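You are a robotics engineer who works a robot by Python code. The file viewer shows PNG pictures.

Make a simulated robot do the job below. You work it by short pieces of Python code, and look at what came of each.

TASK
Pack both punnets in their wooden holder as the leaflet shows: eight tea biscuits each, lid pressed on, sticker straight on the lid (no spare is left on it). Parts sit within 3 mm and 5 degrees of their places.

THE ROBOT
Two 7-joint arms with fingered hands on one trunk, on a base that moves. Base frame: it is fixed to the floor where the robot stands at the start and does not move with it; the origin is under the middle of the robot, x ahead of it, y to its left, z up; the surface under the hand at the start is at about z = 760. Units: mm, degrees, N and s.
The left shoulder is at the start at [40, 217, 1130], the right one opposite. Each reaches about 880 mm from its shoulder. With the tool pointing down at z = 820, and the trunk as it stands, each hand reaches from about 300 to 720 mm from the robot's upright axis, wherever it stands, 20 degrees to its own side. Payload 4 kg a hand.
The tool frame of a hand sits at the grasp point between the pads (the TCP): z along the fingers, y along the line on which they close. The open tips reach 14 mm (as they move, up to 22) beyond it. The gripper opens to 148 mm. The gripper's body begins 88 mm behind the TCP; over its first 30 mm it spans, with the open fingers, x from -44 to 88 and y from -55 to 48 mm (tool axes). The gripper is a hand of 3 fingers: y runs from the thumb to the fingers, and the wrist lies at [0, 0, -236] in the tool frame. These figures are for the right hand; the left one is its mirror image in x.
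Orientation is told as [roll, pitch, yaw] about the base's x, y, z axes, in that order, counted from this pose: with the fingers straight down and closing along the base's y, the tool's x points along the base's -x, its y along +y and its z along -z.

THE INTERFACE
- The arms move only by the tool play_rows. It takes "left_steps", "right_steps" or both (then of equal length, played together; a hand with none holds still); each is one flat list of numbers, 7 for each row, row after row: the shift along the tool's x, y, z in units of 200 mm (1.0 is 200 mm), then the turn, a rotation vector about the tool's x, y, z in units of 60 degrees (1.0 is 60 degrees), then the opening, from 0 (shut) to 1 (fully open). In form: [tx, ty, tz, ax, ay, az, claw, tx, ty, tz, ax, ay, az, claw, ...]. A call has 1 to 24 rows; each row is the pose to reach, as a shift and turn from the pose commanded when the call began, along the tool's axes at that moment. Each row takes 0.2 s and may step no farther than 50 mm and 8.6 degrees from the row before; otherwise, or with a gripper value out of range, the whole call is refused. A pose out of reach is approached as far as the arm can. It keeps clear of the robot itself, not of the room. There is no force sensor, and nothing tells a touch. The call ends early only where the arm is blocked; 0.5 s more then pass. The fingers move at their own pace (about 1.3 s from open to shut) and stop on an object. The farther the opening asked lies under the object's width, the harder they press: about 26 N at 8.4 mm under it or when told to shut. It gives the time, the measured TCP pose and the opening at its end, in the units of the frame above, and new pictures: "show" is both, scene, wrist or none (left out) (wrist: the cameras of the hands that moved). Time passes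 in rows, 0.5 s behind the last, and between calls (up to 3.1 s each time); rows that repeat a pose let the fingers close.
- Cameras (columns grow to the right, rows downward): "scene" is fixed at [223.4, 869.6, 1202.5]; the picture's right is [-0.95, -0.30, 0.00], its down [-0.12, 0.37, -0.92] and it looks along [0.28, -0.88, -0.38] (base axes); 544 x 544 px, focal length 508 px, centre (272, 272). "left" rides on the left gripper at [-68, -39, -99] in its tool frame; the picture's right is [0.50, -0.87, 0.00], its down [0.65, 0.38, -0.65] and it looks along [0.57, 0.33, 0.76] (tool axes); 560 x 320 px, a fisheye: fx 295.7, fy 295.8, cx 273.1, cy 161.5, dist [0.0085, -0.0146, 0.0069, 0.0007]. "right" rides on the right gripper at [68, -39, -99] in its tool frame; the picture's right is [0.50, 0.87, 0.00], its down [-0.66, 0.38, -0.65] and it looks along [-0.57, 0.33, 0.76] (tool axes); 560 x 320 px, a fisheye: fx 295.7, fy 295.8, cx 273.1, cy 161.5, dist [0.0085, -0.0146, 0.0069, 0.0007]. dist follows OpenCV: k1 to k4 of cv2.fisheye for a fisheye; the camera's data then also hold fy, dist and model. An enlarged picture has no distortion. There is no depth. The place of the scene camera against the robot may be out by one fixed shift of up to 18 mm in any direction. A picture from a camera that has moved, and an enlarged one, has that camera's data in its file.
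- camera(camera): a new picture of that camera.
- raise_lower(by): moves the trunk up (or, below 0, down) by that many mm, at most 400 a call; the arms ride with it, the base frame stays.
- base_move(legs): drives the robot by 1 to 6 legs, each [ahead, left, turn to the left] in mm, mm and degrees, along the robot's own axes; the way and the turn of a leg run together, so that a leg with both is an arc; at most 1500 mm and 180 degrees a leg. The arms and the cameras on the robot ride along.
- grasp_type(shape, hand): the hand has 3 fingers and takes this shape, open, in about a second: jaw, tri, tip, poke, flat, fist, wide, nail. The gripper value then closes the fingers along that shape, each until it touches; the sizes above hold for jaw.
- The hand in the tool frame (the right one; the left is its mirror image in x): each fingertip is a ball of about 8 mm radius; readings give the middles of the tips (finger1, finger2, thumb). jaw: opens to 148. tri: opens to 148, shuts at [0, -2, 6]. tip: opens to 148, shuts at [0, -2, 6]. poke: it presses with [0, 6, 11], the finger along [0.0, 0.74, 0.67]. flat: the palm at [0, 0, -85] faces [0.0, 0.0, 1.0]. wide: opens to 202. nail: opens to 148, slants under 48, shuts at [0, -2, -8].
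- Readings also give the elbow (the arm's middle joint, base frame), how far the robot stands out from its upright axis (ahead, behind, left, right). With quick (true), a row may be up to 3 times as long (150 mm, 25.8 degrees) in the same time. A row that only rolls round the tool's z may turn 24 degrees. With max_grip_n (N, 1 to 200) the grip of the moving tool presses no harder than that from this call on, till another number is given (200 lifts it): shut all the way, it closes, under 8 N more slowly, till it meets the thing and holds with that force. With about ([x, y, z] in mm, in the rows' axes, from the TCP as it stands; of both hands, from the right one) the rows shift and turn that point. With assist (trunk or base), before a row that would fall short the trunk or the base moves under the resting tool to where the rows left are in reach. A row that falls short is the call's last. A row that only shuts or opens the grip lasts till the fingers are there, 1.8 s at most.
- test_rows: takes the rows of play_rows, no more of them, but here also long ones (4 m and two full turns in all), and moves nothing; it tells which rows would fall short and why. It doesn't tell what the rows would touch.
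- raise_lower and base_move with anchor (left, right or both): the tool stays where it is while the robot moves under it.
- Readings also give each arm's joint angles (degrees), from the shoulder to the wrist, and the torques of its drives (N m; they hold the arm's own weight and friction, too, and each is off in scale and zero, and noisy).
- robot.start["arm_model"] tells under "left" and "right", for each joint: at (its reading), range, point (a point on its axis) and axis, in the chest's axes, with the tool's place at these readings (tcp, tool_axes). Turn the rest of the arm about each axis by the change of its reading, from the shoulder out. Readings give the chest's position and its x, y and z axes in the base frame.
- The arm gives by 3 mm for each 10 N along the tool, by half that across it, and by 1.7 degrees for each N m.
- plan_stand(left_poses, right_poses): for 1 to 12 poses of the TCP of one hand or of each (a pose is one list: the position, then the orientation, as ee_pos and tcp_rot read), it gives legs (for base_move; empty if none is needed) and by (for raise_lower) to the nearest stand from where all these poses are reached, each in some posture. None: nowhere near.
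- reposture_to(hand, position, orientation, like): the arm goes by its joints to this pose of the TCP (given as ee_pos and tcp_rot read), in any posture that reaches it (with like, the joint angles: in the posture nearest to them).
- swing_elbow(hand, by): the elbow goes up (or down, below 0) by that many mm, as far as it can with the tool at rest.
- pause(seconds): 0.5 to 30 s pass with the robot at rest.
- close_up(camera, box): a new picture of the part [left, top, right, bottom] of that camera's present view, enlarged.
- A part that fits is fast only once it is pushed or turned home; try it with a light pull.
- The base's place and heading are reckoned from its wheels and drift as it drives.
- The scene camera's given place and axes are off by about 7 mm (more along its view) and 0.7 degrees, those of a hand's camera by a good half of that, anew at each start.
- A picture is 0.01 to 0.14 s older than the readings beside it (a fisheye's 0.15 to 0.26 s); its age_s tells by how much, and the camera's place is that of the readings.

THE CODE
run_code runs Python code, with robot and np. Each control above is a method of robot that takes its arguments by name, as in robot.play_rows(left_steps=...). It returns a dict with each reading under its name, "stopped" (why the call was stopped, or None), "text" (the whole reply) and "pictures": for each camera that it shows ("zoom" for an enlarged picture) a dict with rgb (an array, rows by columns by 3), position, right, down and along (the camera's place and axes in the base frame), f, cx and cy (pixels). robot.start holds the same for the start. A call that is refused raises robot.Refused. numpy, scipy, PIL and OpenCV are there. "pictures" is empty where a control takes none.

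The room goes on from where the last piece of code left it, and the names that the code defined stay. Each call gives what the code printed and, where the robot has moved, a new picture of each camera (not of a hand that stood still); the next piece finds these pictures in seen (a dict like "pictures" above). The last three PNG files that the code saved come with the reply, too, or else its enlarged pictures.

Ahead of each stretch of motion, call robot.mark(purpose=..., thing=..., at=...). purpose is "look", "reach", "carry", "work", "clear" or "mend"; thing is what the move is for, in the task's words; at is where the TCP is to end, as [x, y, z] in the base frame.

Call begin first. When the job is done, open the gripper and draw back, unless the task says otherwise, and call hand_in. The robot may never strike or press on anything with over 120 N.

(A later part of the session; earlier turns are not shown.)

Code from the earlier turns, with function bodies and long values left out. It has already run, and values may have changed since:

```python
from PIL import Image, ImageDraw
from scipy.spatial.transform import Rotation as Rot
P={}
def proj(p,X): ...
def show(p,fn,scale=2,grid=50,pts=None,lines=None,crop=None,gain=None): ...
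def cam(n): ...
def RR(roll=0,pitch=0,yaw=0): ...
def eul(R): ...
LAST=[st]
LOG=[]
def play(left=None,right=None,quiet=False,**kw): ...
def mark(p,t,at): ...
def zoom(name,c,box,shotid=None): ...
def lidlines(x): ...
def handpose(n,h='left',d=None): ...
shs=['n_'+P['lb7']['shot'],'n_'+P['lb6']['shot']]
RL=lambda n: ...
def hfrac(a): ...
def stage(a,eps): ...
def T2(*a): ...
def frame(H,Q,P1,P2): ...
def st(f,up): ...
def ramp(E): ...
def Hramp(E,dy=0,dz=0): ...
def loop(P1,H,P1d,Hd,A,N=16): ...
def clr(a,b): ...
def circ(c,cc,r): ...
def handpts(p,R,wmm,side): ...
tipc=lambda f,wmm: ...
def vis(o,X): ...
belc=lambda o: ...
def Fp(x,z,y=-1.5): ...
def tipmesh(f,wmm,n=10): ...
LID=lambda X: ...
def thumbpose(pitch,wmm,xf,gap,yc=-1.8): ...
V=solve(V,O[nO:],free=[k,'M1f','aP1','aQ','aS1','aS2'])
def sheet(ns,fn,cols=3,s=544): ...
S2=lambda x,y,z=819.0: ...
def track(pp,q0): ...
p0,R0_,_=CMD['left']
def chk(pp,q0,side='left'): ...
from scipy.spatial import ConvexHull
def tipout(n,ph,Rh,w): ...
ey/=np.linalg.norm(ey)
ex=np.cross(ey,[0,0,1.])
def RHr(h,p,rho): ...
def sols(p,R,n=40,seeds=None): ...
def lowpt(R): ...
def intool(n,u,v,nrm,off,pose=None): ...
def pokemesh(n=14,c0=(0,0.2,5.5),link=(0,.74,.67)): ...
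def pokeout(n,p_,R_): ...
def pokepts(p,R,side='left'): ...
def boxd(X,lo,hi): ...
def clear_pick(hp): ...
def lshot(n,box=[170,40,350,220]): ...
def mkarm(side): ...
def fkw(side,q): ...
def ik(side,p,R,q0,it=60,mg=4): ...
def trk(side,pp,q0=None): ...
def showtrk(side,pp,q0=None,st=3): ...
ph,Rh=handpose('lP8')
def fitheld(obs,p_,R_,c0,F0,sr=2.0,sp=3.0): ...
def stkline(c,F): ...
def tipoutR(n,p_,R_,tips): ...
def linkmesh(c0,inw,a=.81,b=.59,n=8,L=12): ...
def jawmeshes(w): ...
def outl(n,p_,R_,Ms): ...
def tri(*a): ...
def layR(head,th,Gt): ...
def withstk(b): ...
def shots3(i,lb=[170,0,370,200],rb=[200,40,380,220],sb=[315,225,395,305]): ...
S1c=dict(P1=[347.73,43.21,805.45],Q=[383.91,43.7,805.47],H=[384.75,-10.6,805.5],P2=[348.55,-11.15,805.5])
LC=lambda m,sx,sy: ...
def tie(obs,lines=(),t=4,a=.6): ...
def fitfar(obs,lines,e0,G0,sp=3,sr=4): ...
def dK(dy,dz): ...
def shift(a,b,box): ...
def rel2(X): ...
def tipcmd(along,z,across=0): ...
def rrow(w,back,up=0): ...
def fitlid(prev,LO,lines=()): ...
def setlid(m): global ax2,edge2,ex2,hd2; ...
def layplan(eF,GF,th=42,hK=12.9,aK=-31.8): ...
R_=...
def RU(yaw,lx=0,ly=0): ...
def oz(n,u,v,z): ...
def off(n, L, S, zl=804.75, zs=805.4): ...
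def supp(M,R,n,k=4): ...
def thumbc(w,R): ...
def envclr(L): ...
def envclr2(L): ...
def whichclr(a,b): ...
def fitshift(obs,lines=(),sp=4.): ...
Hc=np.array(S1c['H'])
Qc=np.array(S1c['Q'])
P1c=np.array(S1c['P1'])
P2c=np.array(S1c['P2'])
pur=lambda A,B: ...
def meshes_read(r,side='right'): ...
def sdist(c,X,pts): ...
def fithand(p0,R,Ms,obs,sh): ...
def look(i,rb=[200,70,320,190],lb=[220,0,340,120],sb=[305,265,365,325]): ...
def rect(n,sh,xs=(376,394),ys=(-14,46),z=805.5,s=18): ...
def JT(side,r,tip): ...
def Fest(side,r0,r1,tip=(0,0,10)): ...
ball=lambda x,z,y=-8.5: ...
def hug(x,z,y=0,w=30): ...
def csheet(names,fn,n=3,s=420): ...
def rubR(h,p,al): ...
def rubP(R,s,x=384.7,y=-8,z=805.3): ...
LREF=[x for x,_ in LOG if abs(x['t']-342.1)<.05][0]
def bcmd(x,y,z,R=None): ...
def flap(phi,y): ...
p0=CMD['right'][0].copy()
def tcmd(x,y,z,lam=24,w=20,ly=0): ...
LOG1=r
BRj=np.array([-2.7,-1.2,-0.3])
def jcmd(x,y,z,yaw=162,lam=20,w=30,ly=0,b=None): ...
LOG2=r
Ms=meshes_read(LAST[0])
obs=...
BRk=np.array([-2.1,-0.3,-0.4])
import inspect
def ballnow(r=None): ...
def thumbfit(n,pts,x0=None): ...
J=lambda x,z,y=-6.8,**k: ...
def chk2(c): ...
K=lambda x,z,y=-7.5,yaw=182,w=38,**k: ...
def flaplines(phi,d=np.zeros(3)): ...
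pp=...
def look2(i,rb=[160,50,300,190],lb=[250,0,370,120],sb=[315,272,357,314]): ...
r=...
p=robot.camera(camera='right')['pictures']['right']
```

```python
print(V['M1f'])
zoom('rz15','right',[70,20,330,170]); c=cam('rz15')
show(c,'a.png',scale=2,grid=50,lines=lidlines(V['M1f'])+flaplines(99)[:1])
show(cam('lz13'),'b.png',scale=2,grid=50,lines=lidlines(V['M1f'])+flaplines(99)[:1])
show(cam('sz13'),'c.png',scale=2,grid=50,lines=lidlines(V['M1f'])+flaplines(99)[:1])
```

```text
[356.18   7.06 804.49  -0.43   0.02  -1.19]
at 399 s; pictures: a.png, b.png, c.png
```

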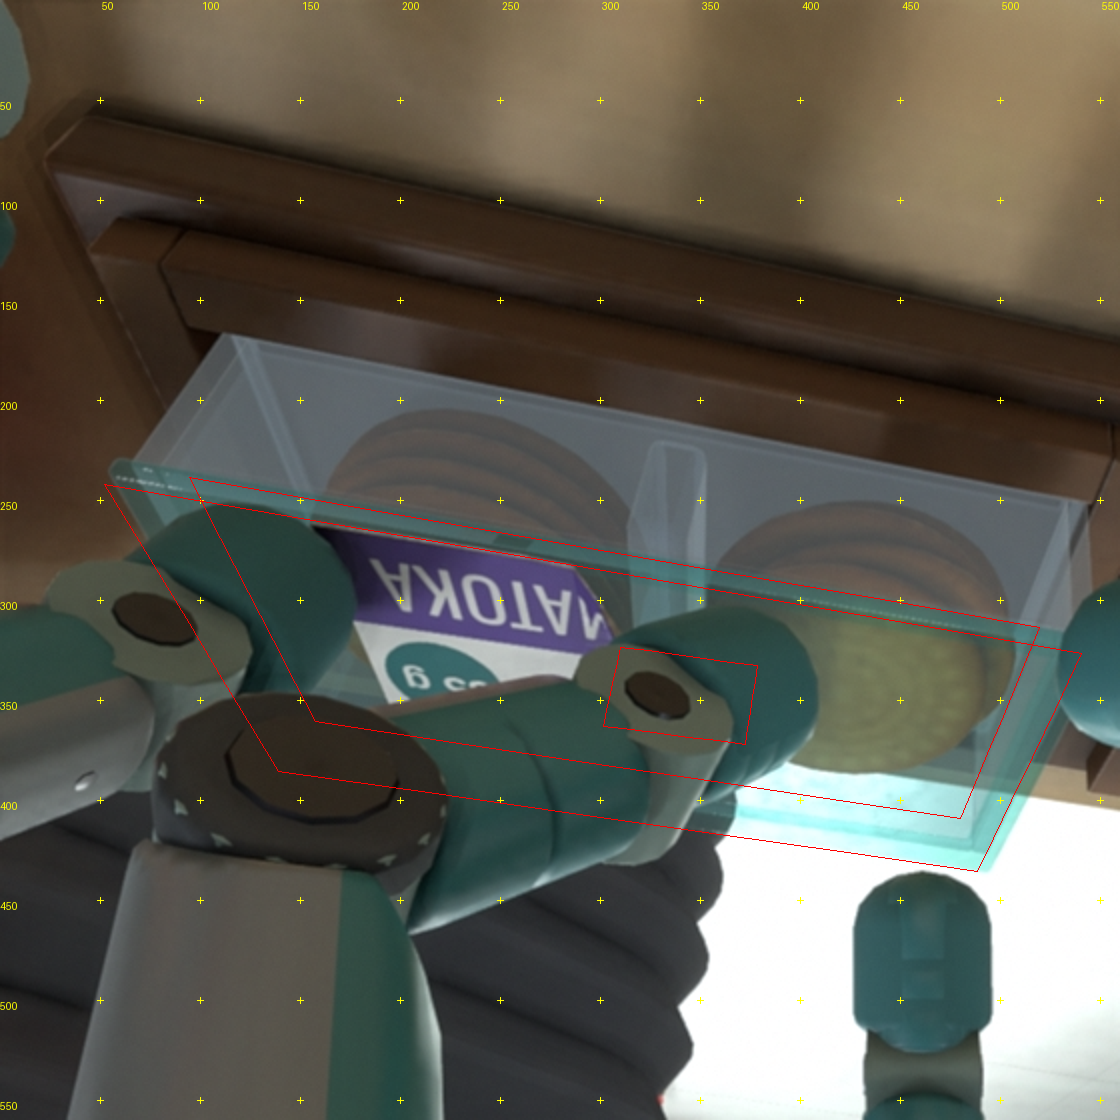

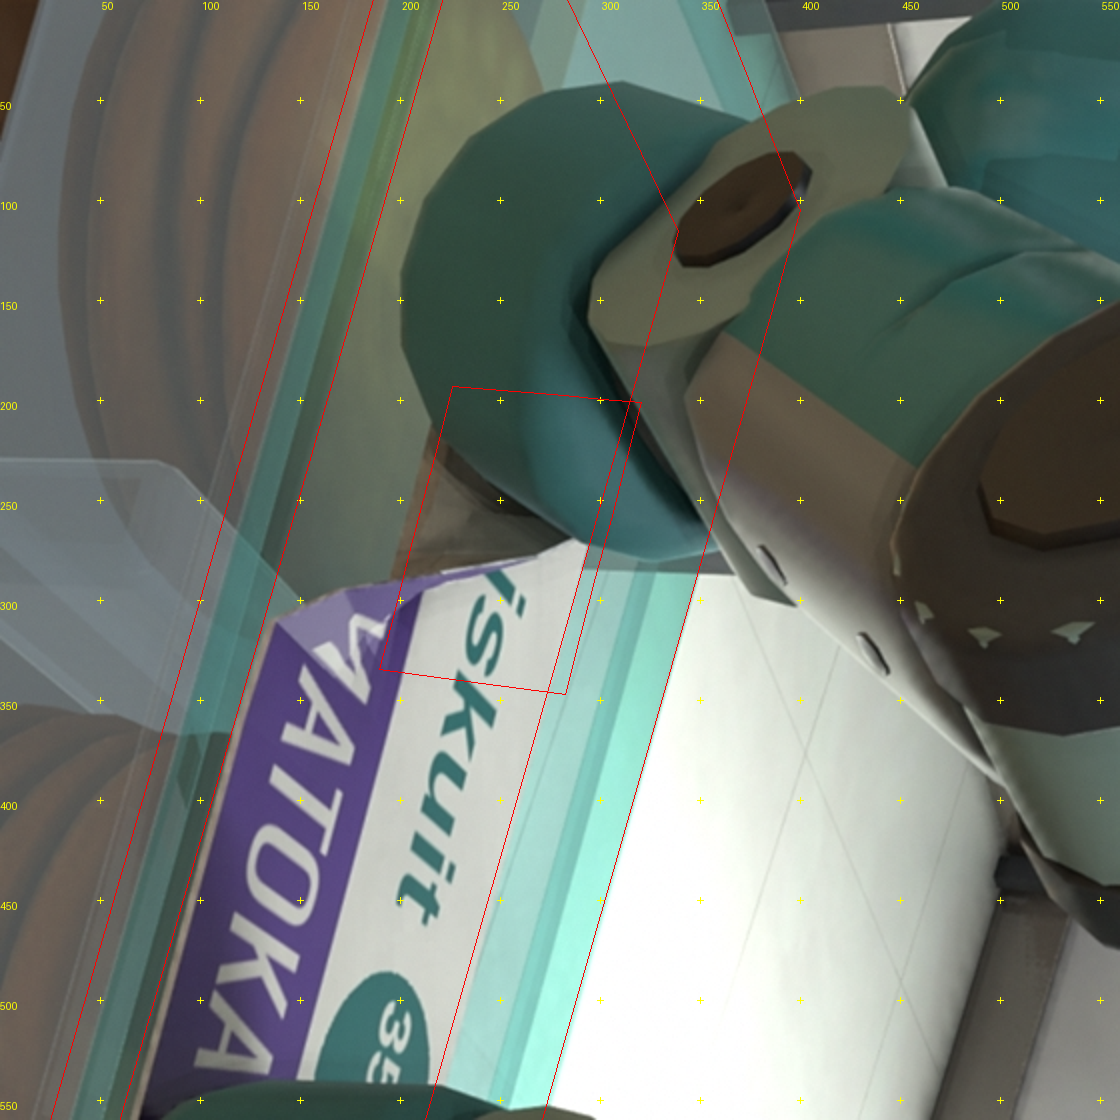

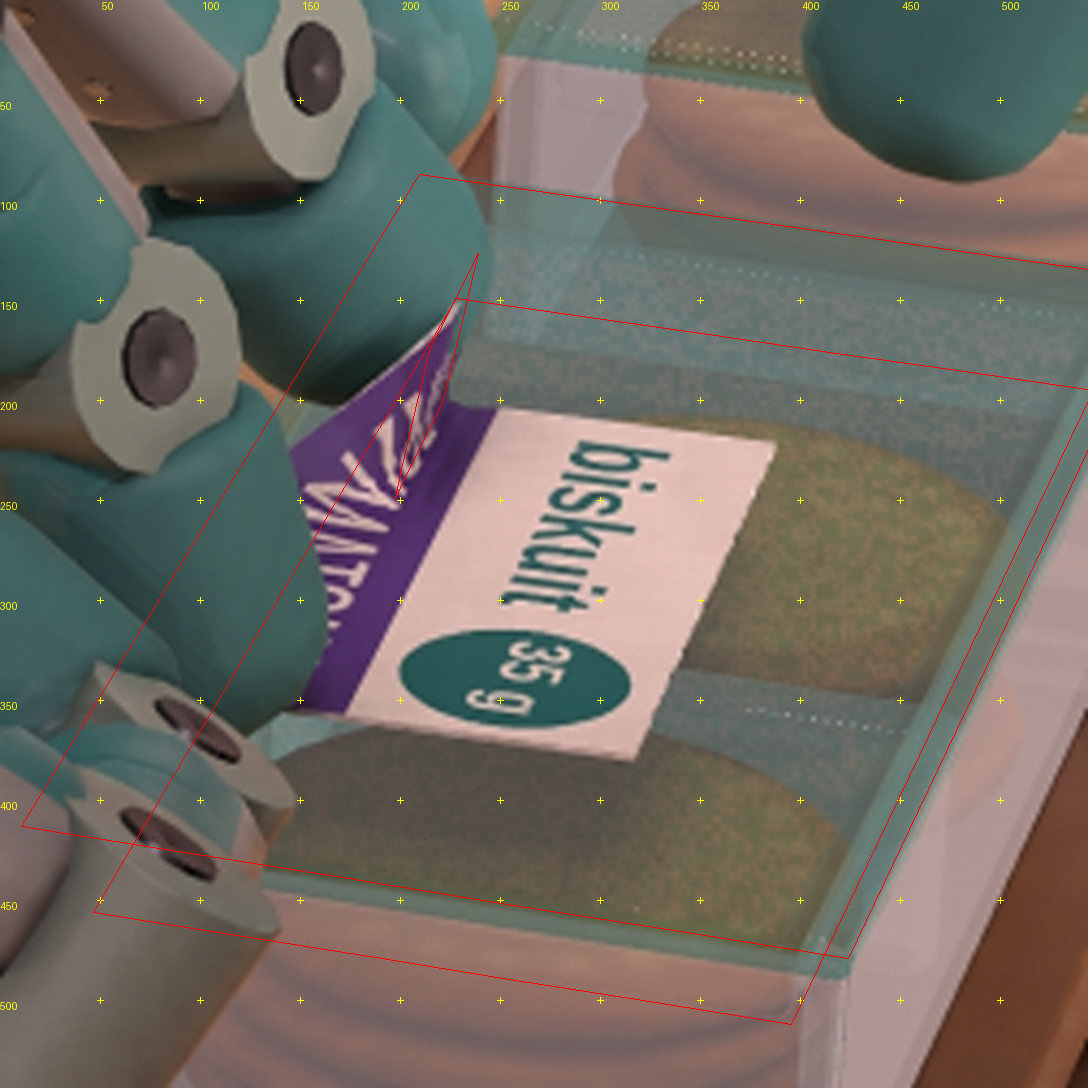

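```python
def tipsrel(c):
    r_=8+c[2]*74; return [(c[0]+c[1]@np.array(t)+BRk-[384.4,0,804.6]).round(1) for t in ([.866*r_,.5*r_,6],[-.866*r_,.5*r_,6],[0,-r_,6])]
KF=[(160,18,0,38,-4,-3.5,11.8),(159,16,3.5,38,-4,-4.5,12),(154,14.5,5.5,38,-4,-4,12),(147,13,5.5,37,-4,-3.3,12),(139.5,12,4.5,35.5,-4,-2.8,12),(132,11,3.3,34,-4,-2.4,11.9),(124,10,2.2,32,-4,-2,11.8),(116,9,1.3,30,-4,-1.8,11.7),(108,8,.6,28,-4,-1.6,11.6),(100.5,7,.2,26,-4,-1.6,11.6),(94.5,6,0,24.5,-4,-1.6,11.5),(91,5.5,0,24,-4,-1.6,11.5)]
def KK(yaw,lam,ly,w,x,y,z):
    u=np.clip((160-yaw)/70,0,1); return jcmd(x,y,z,yaw=yaw,lam=lam,w=w,ly=ly,b=BRk*(1-u)+BRj*u)
pp=[KK(*k) for k in KF]
for a,c in zip([pp[0]]+pp,pp): print(*tipsrel(c),chk2(c)[:16],round(np.degrees(Rot.from_matrix(a[1].T@c[1]).magnitude()),1))
showtrk('right',pp)
```

```text
[  3.7 -49.6   9.3] [-38.1 -33.6  22.9] [-4.  -3.5 11.8] clr 4.5 (7,7) f2 0.0
[  3.8 -50.6  12.7] [-38.4 -33.9  23.7] [-4.  -4.5 12. ] clr 2.2 (7,7) f2 4.2
[  0.3 -50.4  15.5] [-40.9 -30.   24.1] [-3.9 -3.9 12. ] clr 1.1 (7,7) f2 5.7
[ -5.2 -48.8  16.8] [-43.3 -23.9  23.1] [-3.9 -3.1 12. ] clr 2.7 (7,7) f2 7.3
[-11.1 -46.3  17. ] [-44.7 -17.4  21.9] [-3.8 -2.5 12. ] clr 6.2 (7,7) f2 7.7
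[-16.4 -43.2  16.7] [-45.2 -11.   20.5] [-3.8 -2.  11.9] clr 10.5 (7,7) f 7.7
[-21.4 -38.9  16.3] [-44.5  -4.4  19.1] [-3.7 -1.5 11.7] clr 15.3 (7,7) f 8.2
[-25.5 -34.3  15.9] [-42.9   1.5  17.8] [-3.6 -1.2 11.6] clr 20.4 (7,7) f 8.1
[-28.8 -29.2  15.4] [-40.5   7.   16.6] [-3.6 -0.9 11.5] clr 24.2 (3,3) f 8.1
[-30.9 -24.5  15. ] [-37.5  11.3  15.7] [-3.5 -0.8 11.5] clr 26.4 (2,2) f 7.6
[-32.2 -20.6  14.4] [-34.9  14.3  14.7] [-3.4 -0.8 11.4] clr 24.1 (24,0)  6.1
[-33.  -18.6  14.2] [-33.6  16.1  14.3] [-3.4 -0.7 11.4] clr 21.8 (24,0)  3.5
0 [376 -29 825] [  98   -7 -118   75  -92   94  -69] e0.0 elb [ 221 -141 1167] wr [ 448  -29 1049]
3 [370 -24 828] [ 100   -7 -118   85  -98   89  -44] e0.0 elb [ 217 -143 1182] wr [ 423   -2 1057]
6 [364 -14 827] [  99   -3 -115   90 -100   86  -17] e0.0 elb [ 206 -162 1176] wr [ 405   -5 1059]
9 [363  -4 825] [  97   -1 -112   94 -103   85   11] e0.0 elb [ 198 -173 1168] wr [ 392   -3 1059]
11 [364  -1 824] [  97    0 -112   95 -105   84   22] e0.0 elb [ 196 -176 1165] wr [ 386   -1 1059]
at 399 s; pictures: none, as the robot has not moved
```

```python
KF2=[(k[0],k[1],k[2]*.85,*k[3:]) for k in KF[1:]]
pp=[KK(*k) for k in KF2]
mark('mend','sticker on lid 1',pp[-1][0])
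r=play(right=pp)
print(ballnow(),Fest('right',LOG1,r,tip=(0,-20,6)))
look2('z16',rb=[190,60,330,200])
```

```text
right t 401.8 pos [363.6, -3.0, 822.4] err [-0.16 -2.24 -1.89] rot [5.8, 0.0, 91.0] w 24.0 tips [[17.1, 9.9, 6.6], [-17.3, 10.1, 5.4], [0.1, -20.3, 5.6]] q [96.4, -0.6, -112.5, 94.8, -104.8, 83.9, 22.1] elb [191.9, -179.3, 1157.2]
[-1.2 -2.8 10.2] (array([-0.3, -0.2, -4.5]), array([ 1.07,  0.88,  1.8 ,  1.04, -0.15, -0.02, -0.07]), array([ 1.72,  0.07,  1.36, -0.18, -0.  , -0.05, -0.  ]))
at 402 s; pictures: scene, right, a.png, b.png, c.png
```

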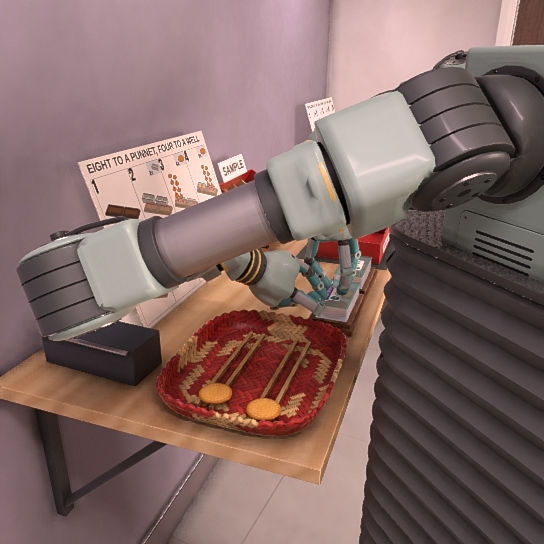

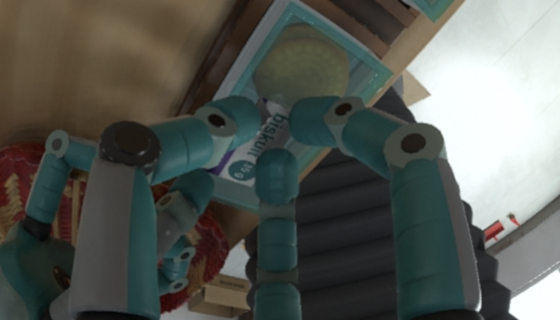

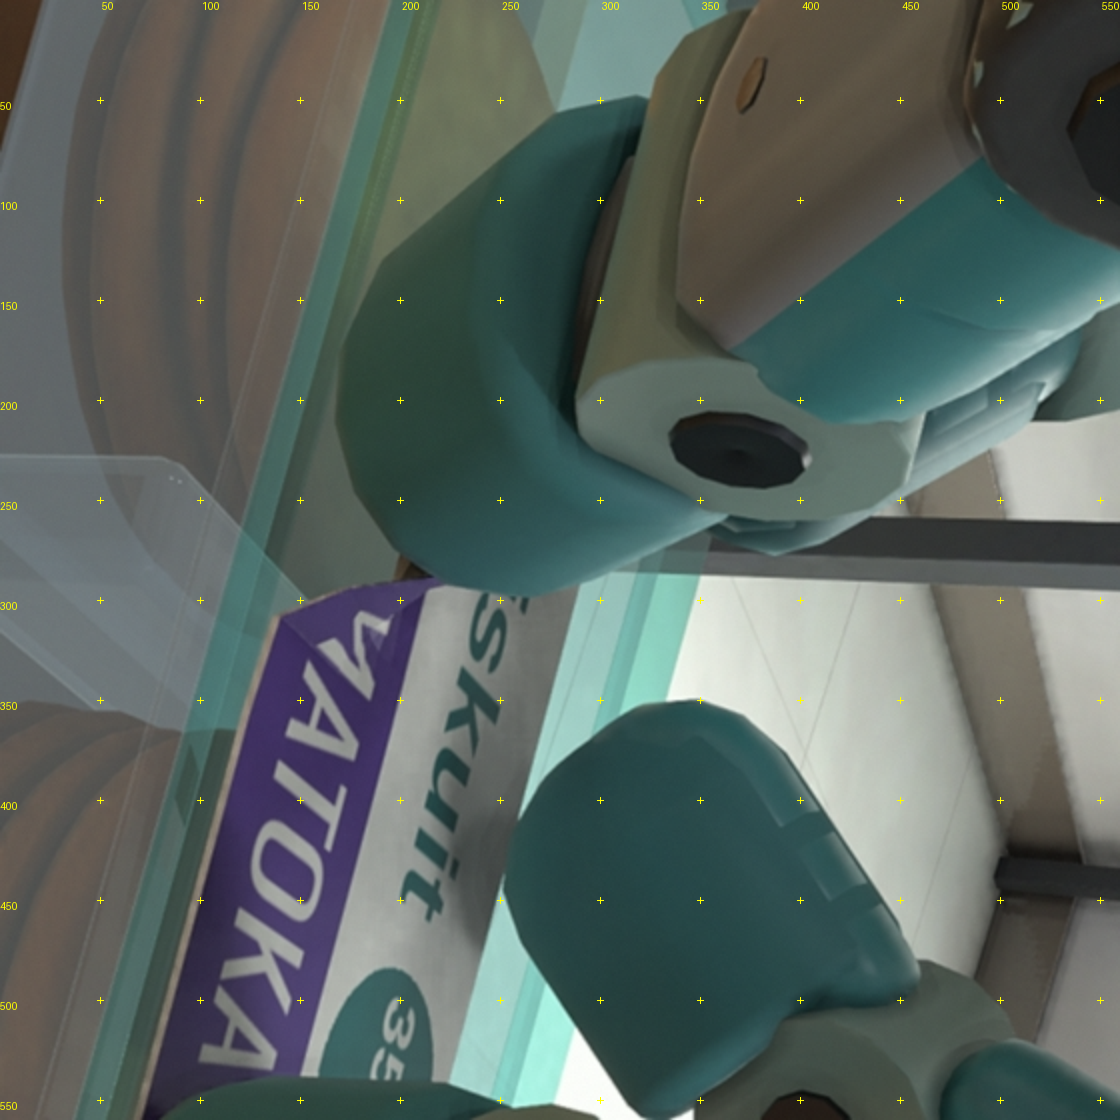

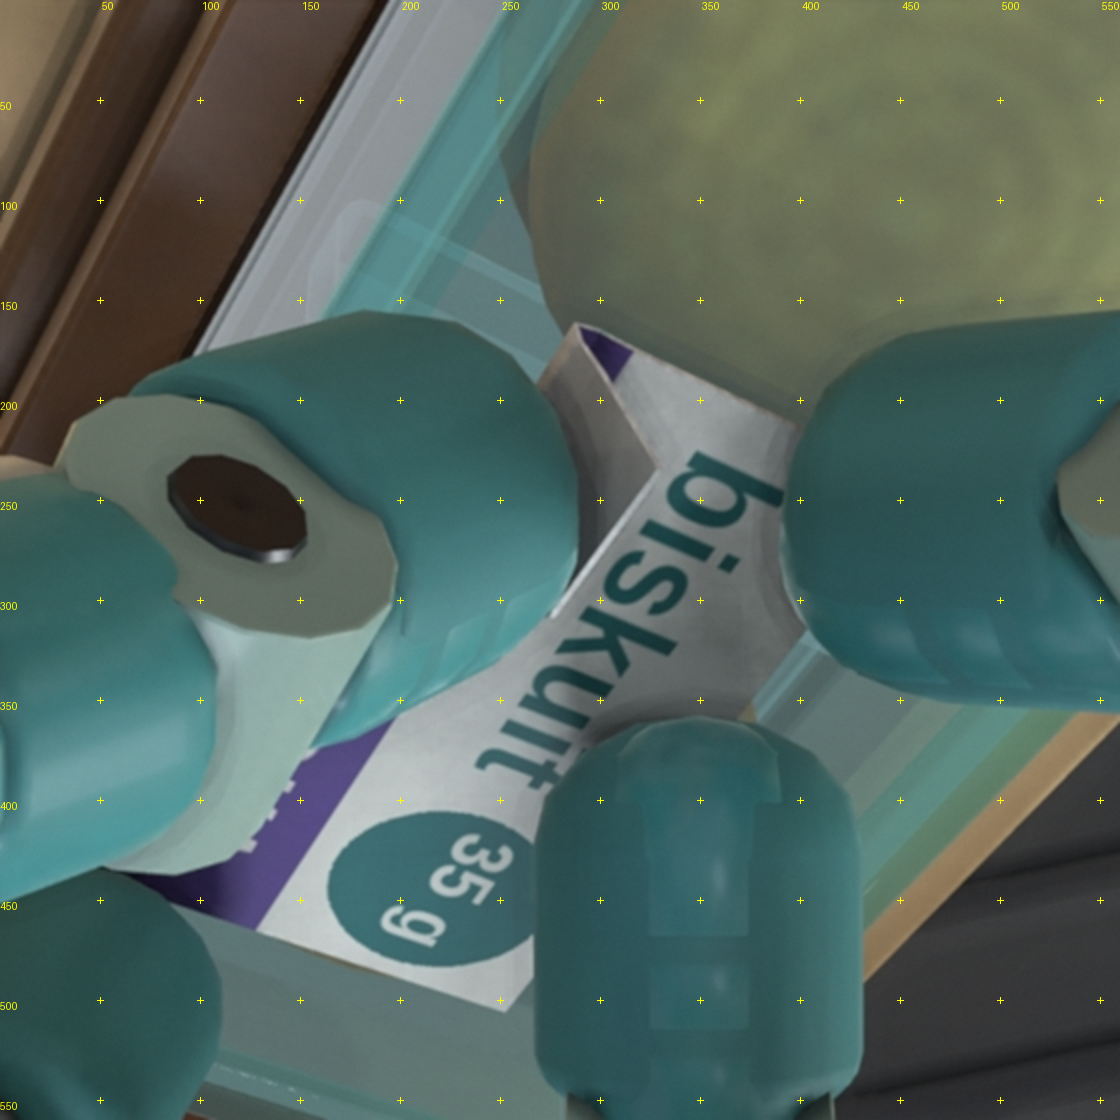

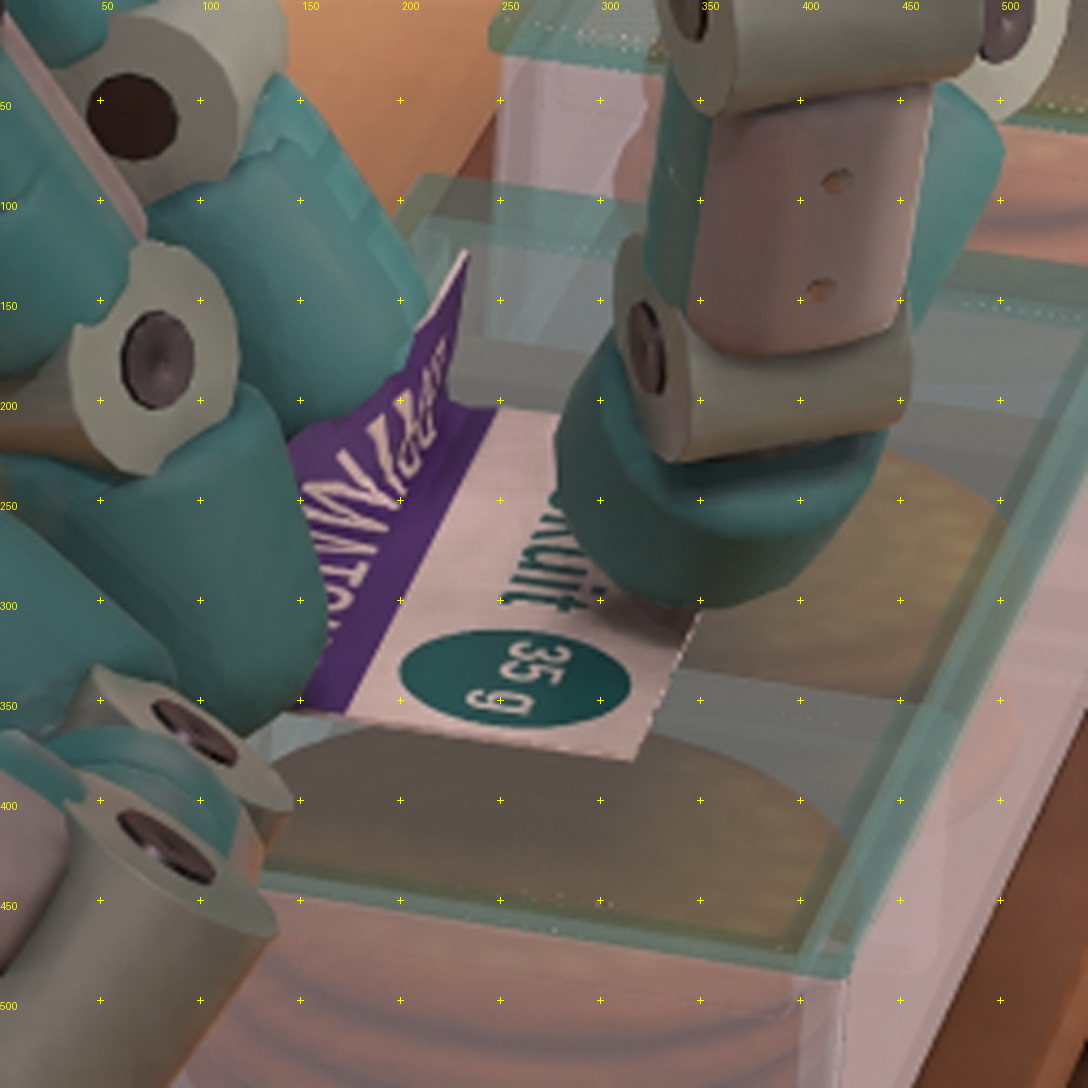

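```python
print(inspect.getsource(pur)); print(np.round(S1c,2))
ex=(Hc-P1c)/np.linalg.norm(Hc-P1c); ey=(Qc-Hc)/np.linalg.norm(Qc-Hc)
SP=lambda a,b,z=0: Hc-ex*a+ey*b+[0,0,z]   # a: from purple edge, b: from H end
obs=[('rz16',SP(12,0),578,326),('rz16',flap(93,-10.6),660,469),('rz16',SP(36.2,54.3),506,1010),('rz16',SP(16.0,0),634,348),('rz16',SP(16.0,54.3),257,930)]
shr=fitshift(obs)
shs=fitshift([('sz16',SP(12,0),449,401),('sz16',flap(93,-10.6),468,252),('sz16',SP(36.2,54.3),634,757),('sz16',SP(16.0,0),499,408),('sz16',SP(16,54.3),347,711)],sp=1.)
p0,R0_=handpose('rz16','right',np.zeros(6)); print(p0,eul(R0_))
r=LAST[0]; Ms=meshes_read(r); R_=RR(*r['right_tcp_rot'])
ph=p0-shr+R0_@np.array([2.6,.7,.6]); print('hand est',ph,'thumb',ph+R_@np.array(r['right_fingertips'][2])-[384.4,0,804.6])
def outl2(c,X): 
    q=proj(c,X); h=ConvexHull(q); return X[np.r_[h.vertices,h.vertices[0]]]
for n,fn,sh in (('rz16','a.png',shr),('sz16','b.png',shs),('lz16','c.png',0*shs)):
    c=cam(n); show(c,fn,scale=2,grid=50,lines=[outl2(c,M@R_.T+ph+sh) for M in Ms]+[flaplines(93,sh)[0],np.array([Hc,Qc,P2c*0+SP(36.2,54.3),P1c,Hc])+sh])
```

```text
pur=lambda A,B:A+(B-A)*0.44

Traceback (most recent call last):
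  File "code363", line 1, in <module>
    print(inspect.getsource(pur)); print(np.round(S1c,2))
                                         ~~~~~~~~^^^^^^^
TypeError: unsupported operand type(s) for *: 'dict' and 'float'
at 402 s; pictures: none, as the robot has not moved
```

```python
ex=(Hc-P1c)/np.linalg.norm(Hc-P1c); ey=(Qc-Hc)/np.linalg.norm(Qc-Hc)
SP=lambda a,b,z=0: Hc-ex*a+ey*b+[0,0,z]   # a: from purple edge, b: from H end
obs=[('rz16',SP(12,0),578,326),('rz16',flap(93,-10.6),660,469),('rz16',SP(36.2,54.3),506,1010),('rz16',SP(15.9,0),634,348),('rz16',SP(15.9,54.3),257,930)]
shr=fitshift(obs)
shs=fitshift([('sz16',SP(12,0),449,401),('sz16',flap(93,-10.6),468,252),('sz16',SP(36.2,54.3),634,757),('sz16',SP(15.9,0),499,408),('sz16',SP(15.9,54.3),347,711)],sp=1.)
p0,R0_=handpose('rz16','right',np.zeros(6)); print(p0,eul(R0_))
r=LAST[0]; Ms=meshes_read(r); R_=RR(*r['right_tcp_rot'])
ph=p0-shr+R0_@np.array([2.6,.7,.6]); print('hand est',ph,'thumb',ph+R_@np.array(r['right_fingertips'][2])-[384.4,0,804.6])
def outl2(c,X): 
    q=proj(c,X); h=ConvexHull(q); return X[np.r_[h.vertices,h.vertices[0]]]
for n,fn,sh in (('rz16','a.png',shr),('sz16','b.png',shs),('lz16','c.png',0*shs)):
    c=cam(n); show(c,fn,scale=2,grid=50,lines=[outl2(c,M@R_.T+ph+sh) for M in Ms]+[flaplines(93,sh)[0],np.array([Hc,Qc,SP(36.2,54.3),P1c,Hc])+sh])
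```

```text
shift [-19.91   9.64 -34.14] res mm [  2.06   3.23   5.6   -3.86 -11.6    0.66  -1.07   4.57   5.71  -4.43]
shift [-7.7  -8.92  2.08] res mm [  2.    -1.26   9.09  -4.44 -11.61   5.81  -0.1   -0.21  -0.     0.35]
[362.74   0.54 822.43] [ 5.38 -0.09 90.45]
hand est [381.91 -11.7  856.03] thumb [ 17.14 -11.46  43.81]
at 402 s; pictures: a.png, b.png, c.png
```

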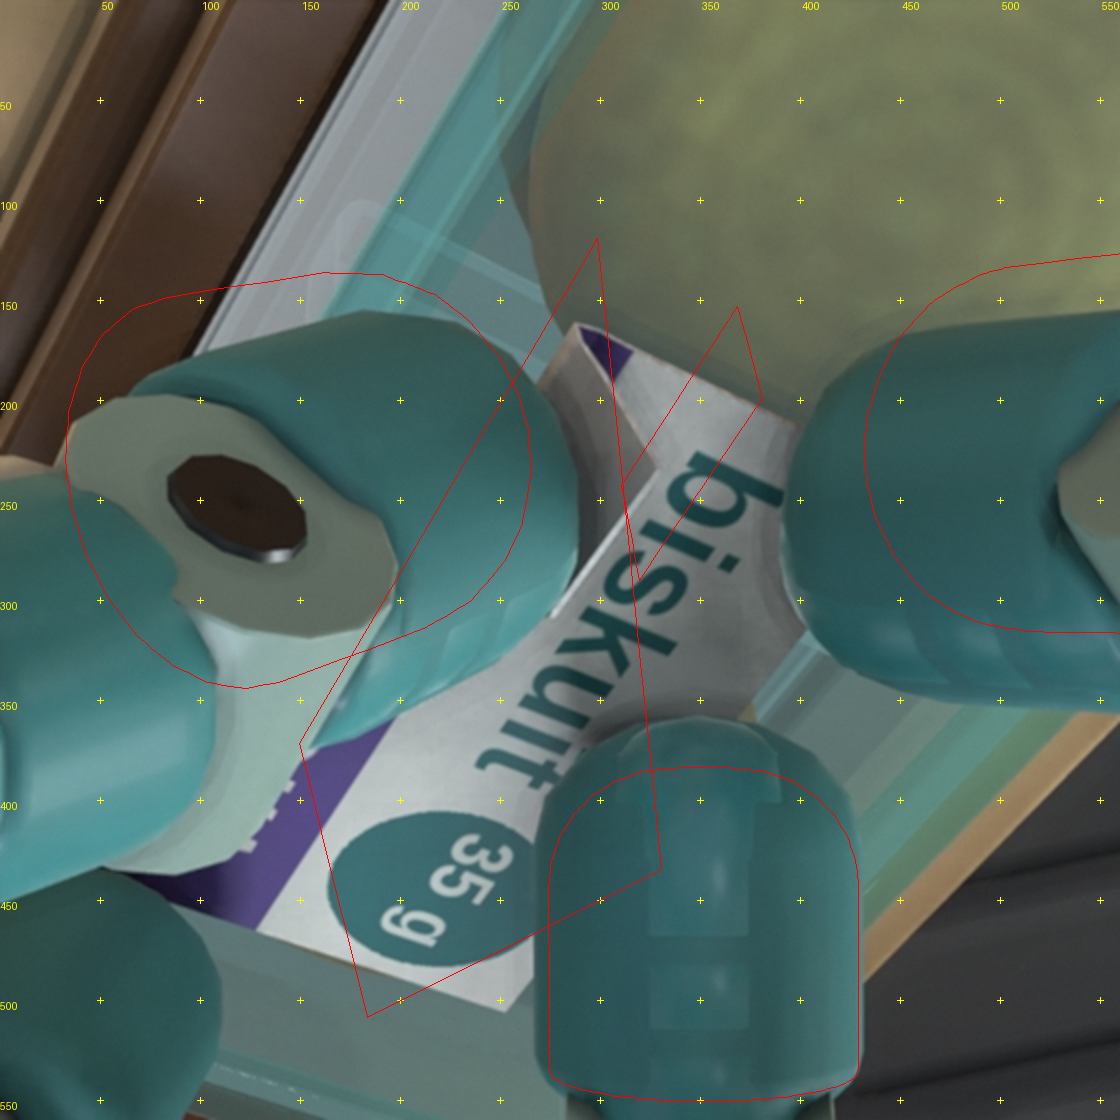

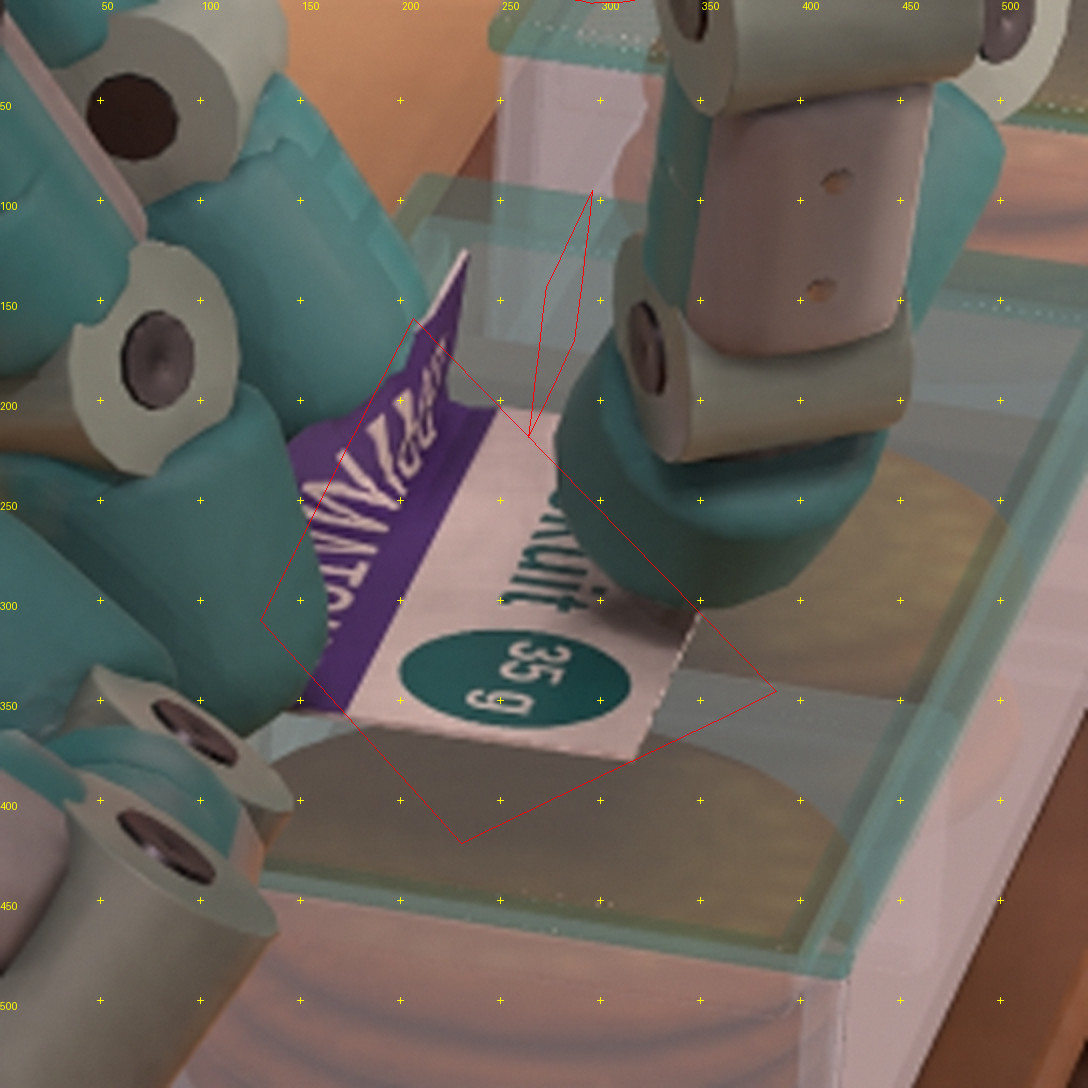

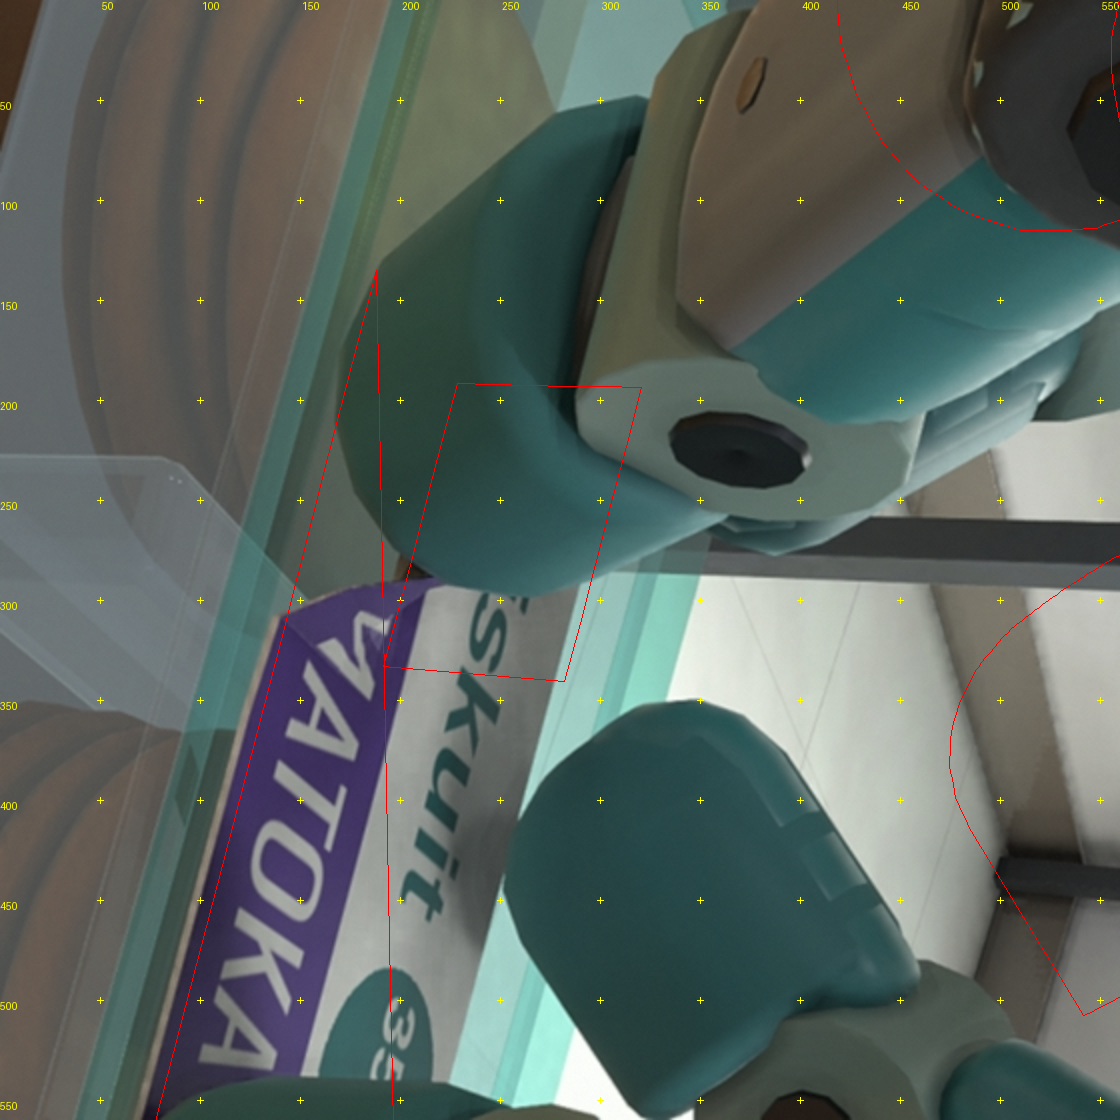

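```python
ex=(Hc-P2c)/np.linalg.norm(Hc-P2c)
obs=[('rz16',SP(12,0),578,326),('rz16',flap(93,-10.6),660,469),('rz16',SP(36.2,54.3),506,1010),('rz16',SP(15.9,0),634,348),('rz16',SP(15.9,54.3),257,930)]
shr=fitshift(obs)
shs=fitshift([('sz16',SP(12,0),449,401),('sz16',flap(93,-10.6),468,252),('sz16',SP(36.2,54.3),634,757),('sz16',SP(15.9,0),499,408),('sz16',SP(15.9,54.3),347,711)],sp=1.)
ph=p0-shr+R0_@np.array([2.6,.7,.6]); print('hand est',ph,'thumb',ph+R_@np.array(r['right_fingertips'][2])-[384.4,0,804.6])
for n,fn,sh in (('rz16','a.png',shr),('sz16','b.png',shs),('lz16','c.png',0*shs)):
    c=cam(n); show(c,fn,scale=2,grid=50,lines=[outl2(c,M@R_.T+ph+sh) for M in Ms]+[flaplines(93,sh)[0],np.array([Hc,Qc,P1c,P2c,Hc])+sh])
```

```text
shift [ 1.21 -0.46 -0.04] res mm [ 0.19 -0.09 -3.19 -1.04  1.43  0.4   0.39  0.19  1.18  0.54]
shift [-0.06 -0.2  -0.14] res mm [-0.24 -0.11 -0.38 -0.11  0.49 -0.02 -0.02 -0.1   0.14  0.34]
hand est [360.8   -1.6  821.94] thumb [-3.98 -1.36  9.72]
at 402 s; pictures: a.png, b.png, c.png
```

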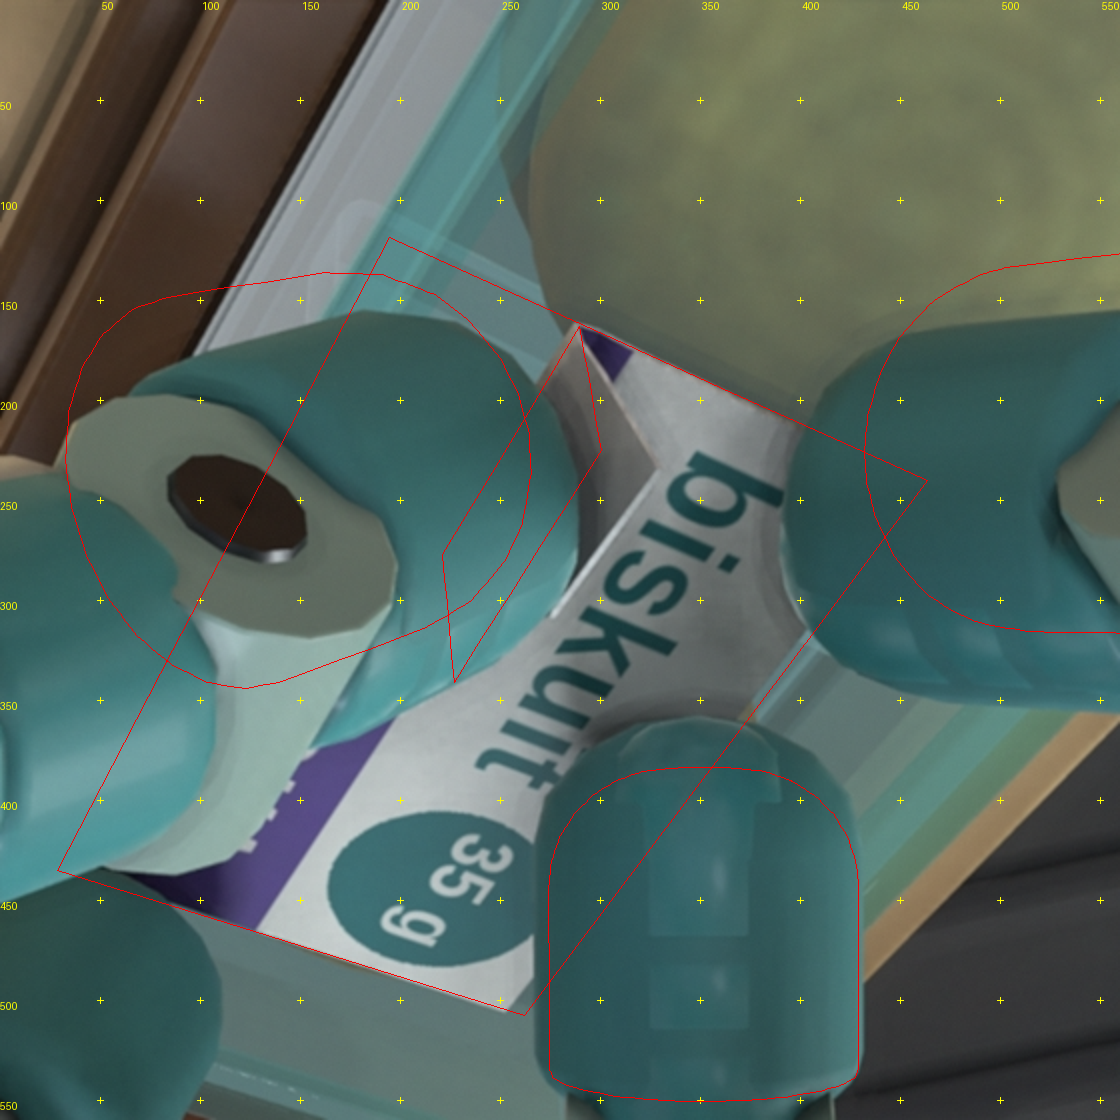

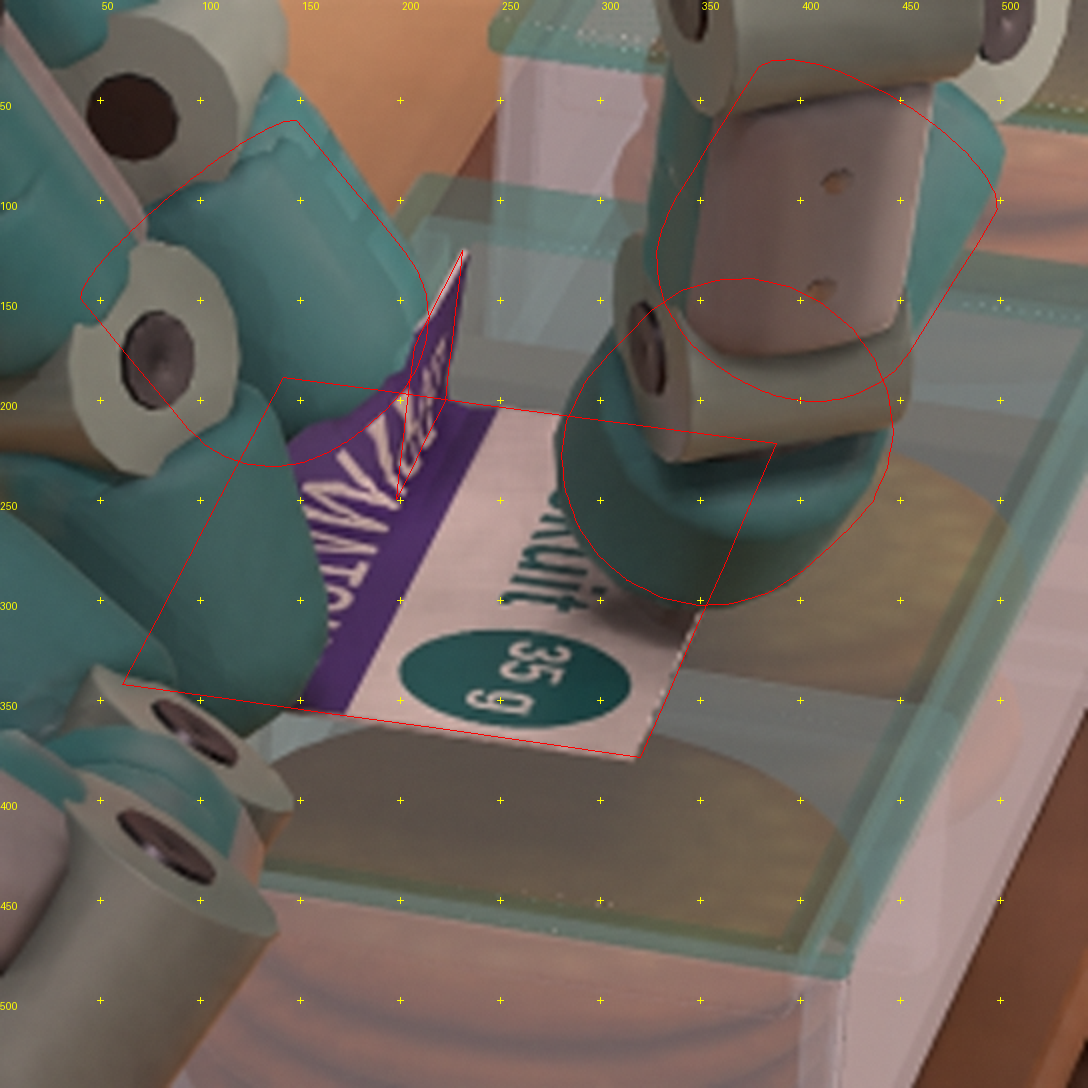

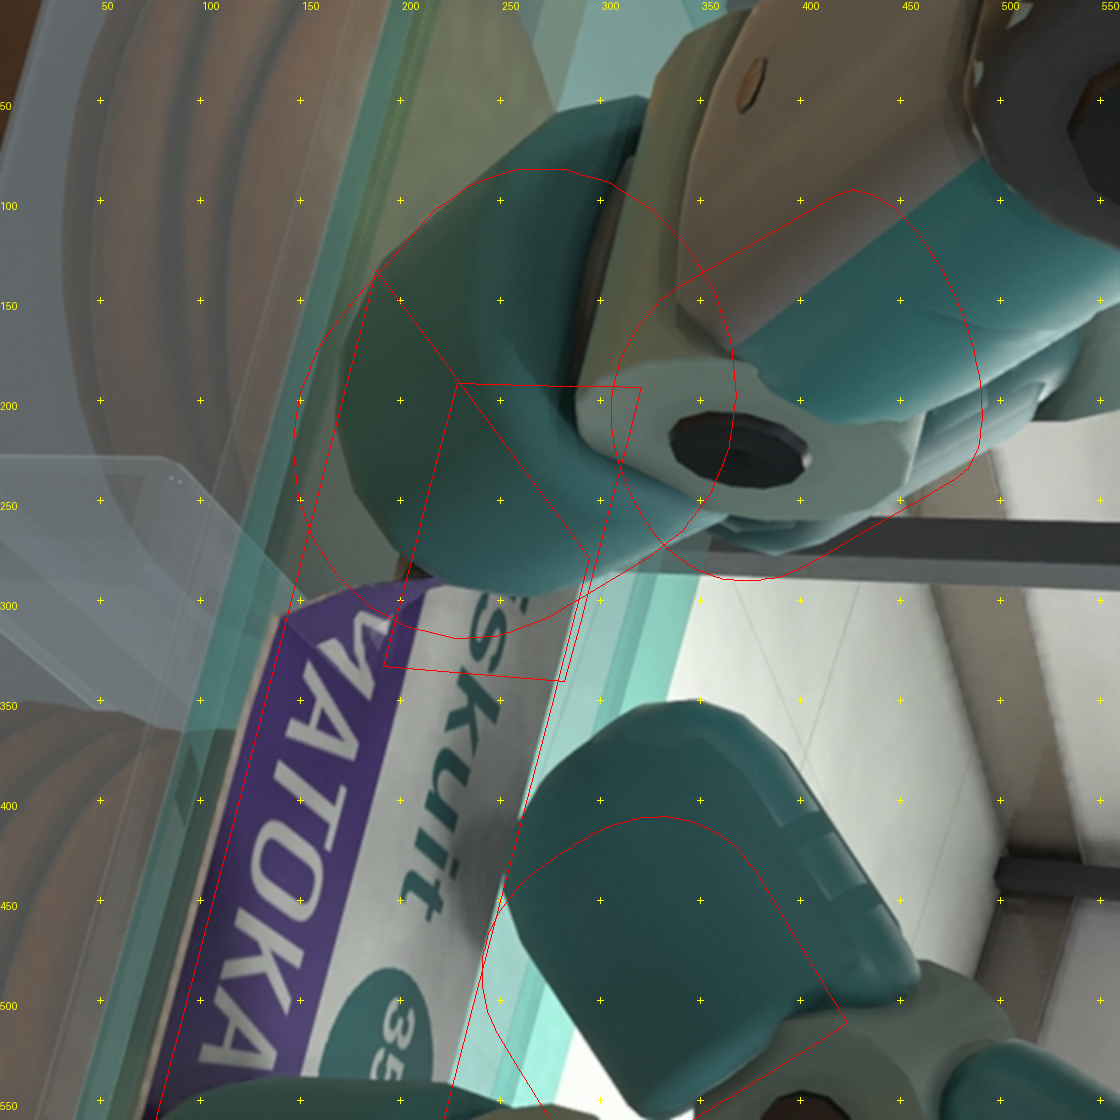

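```python
look2('z17',rb=[190,60,330,200])
for n,fn,sh in (('rz17','a.png',shr),('sz17','b.png',shs),('lz17','c.png',0*shs)):
    c=cam(n); show(c,fn,scale=2,grid=50,lines=[outl2(c,M@R_.T+ph+sh) for M in Ms]+[flaplines(93,sh)[0],np.array([Hc,Qc,P1c,P2c,Hc])+sh])
print({k:P[k].get('age_s') for k in ('lz16','rz16','sz16','lz17','rz17','sz17')})
```

```text
{'lz16': 0.219, 'rz16': 0.248, 'sz16': 0.036, 'lz17': 0.219, 'rz17': 0.248, 'sz17': 0.036}
at 402 s; pictures: a.png, b.png, c.png
```

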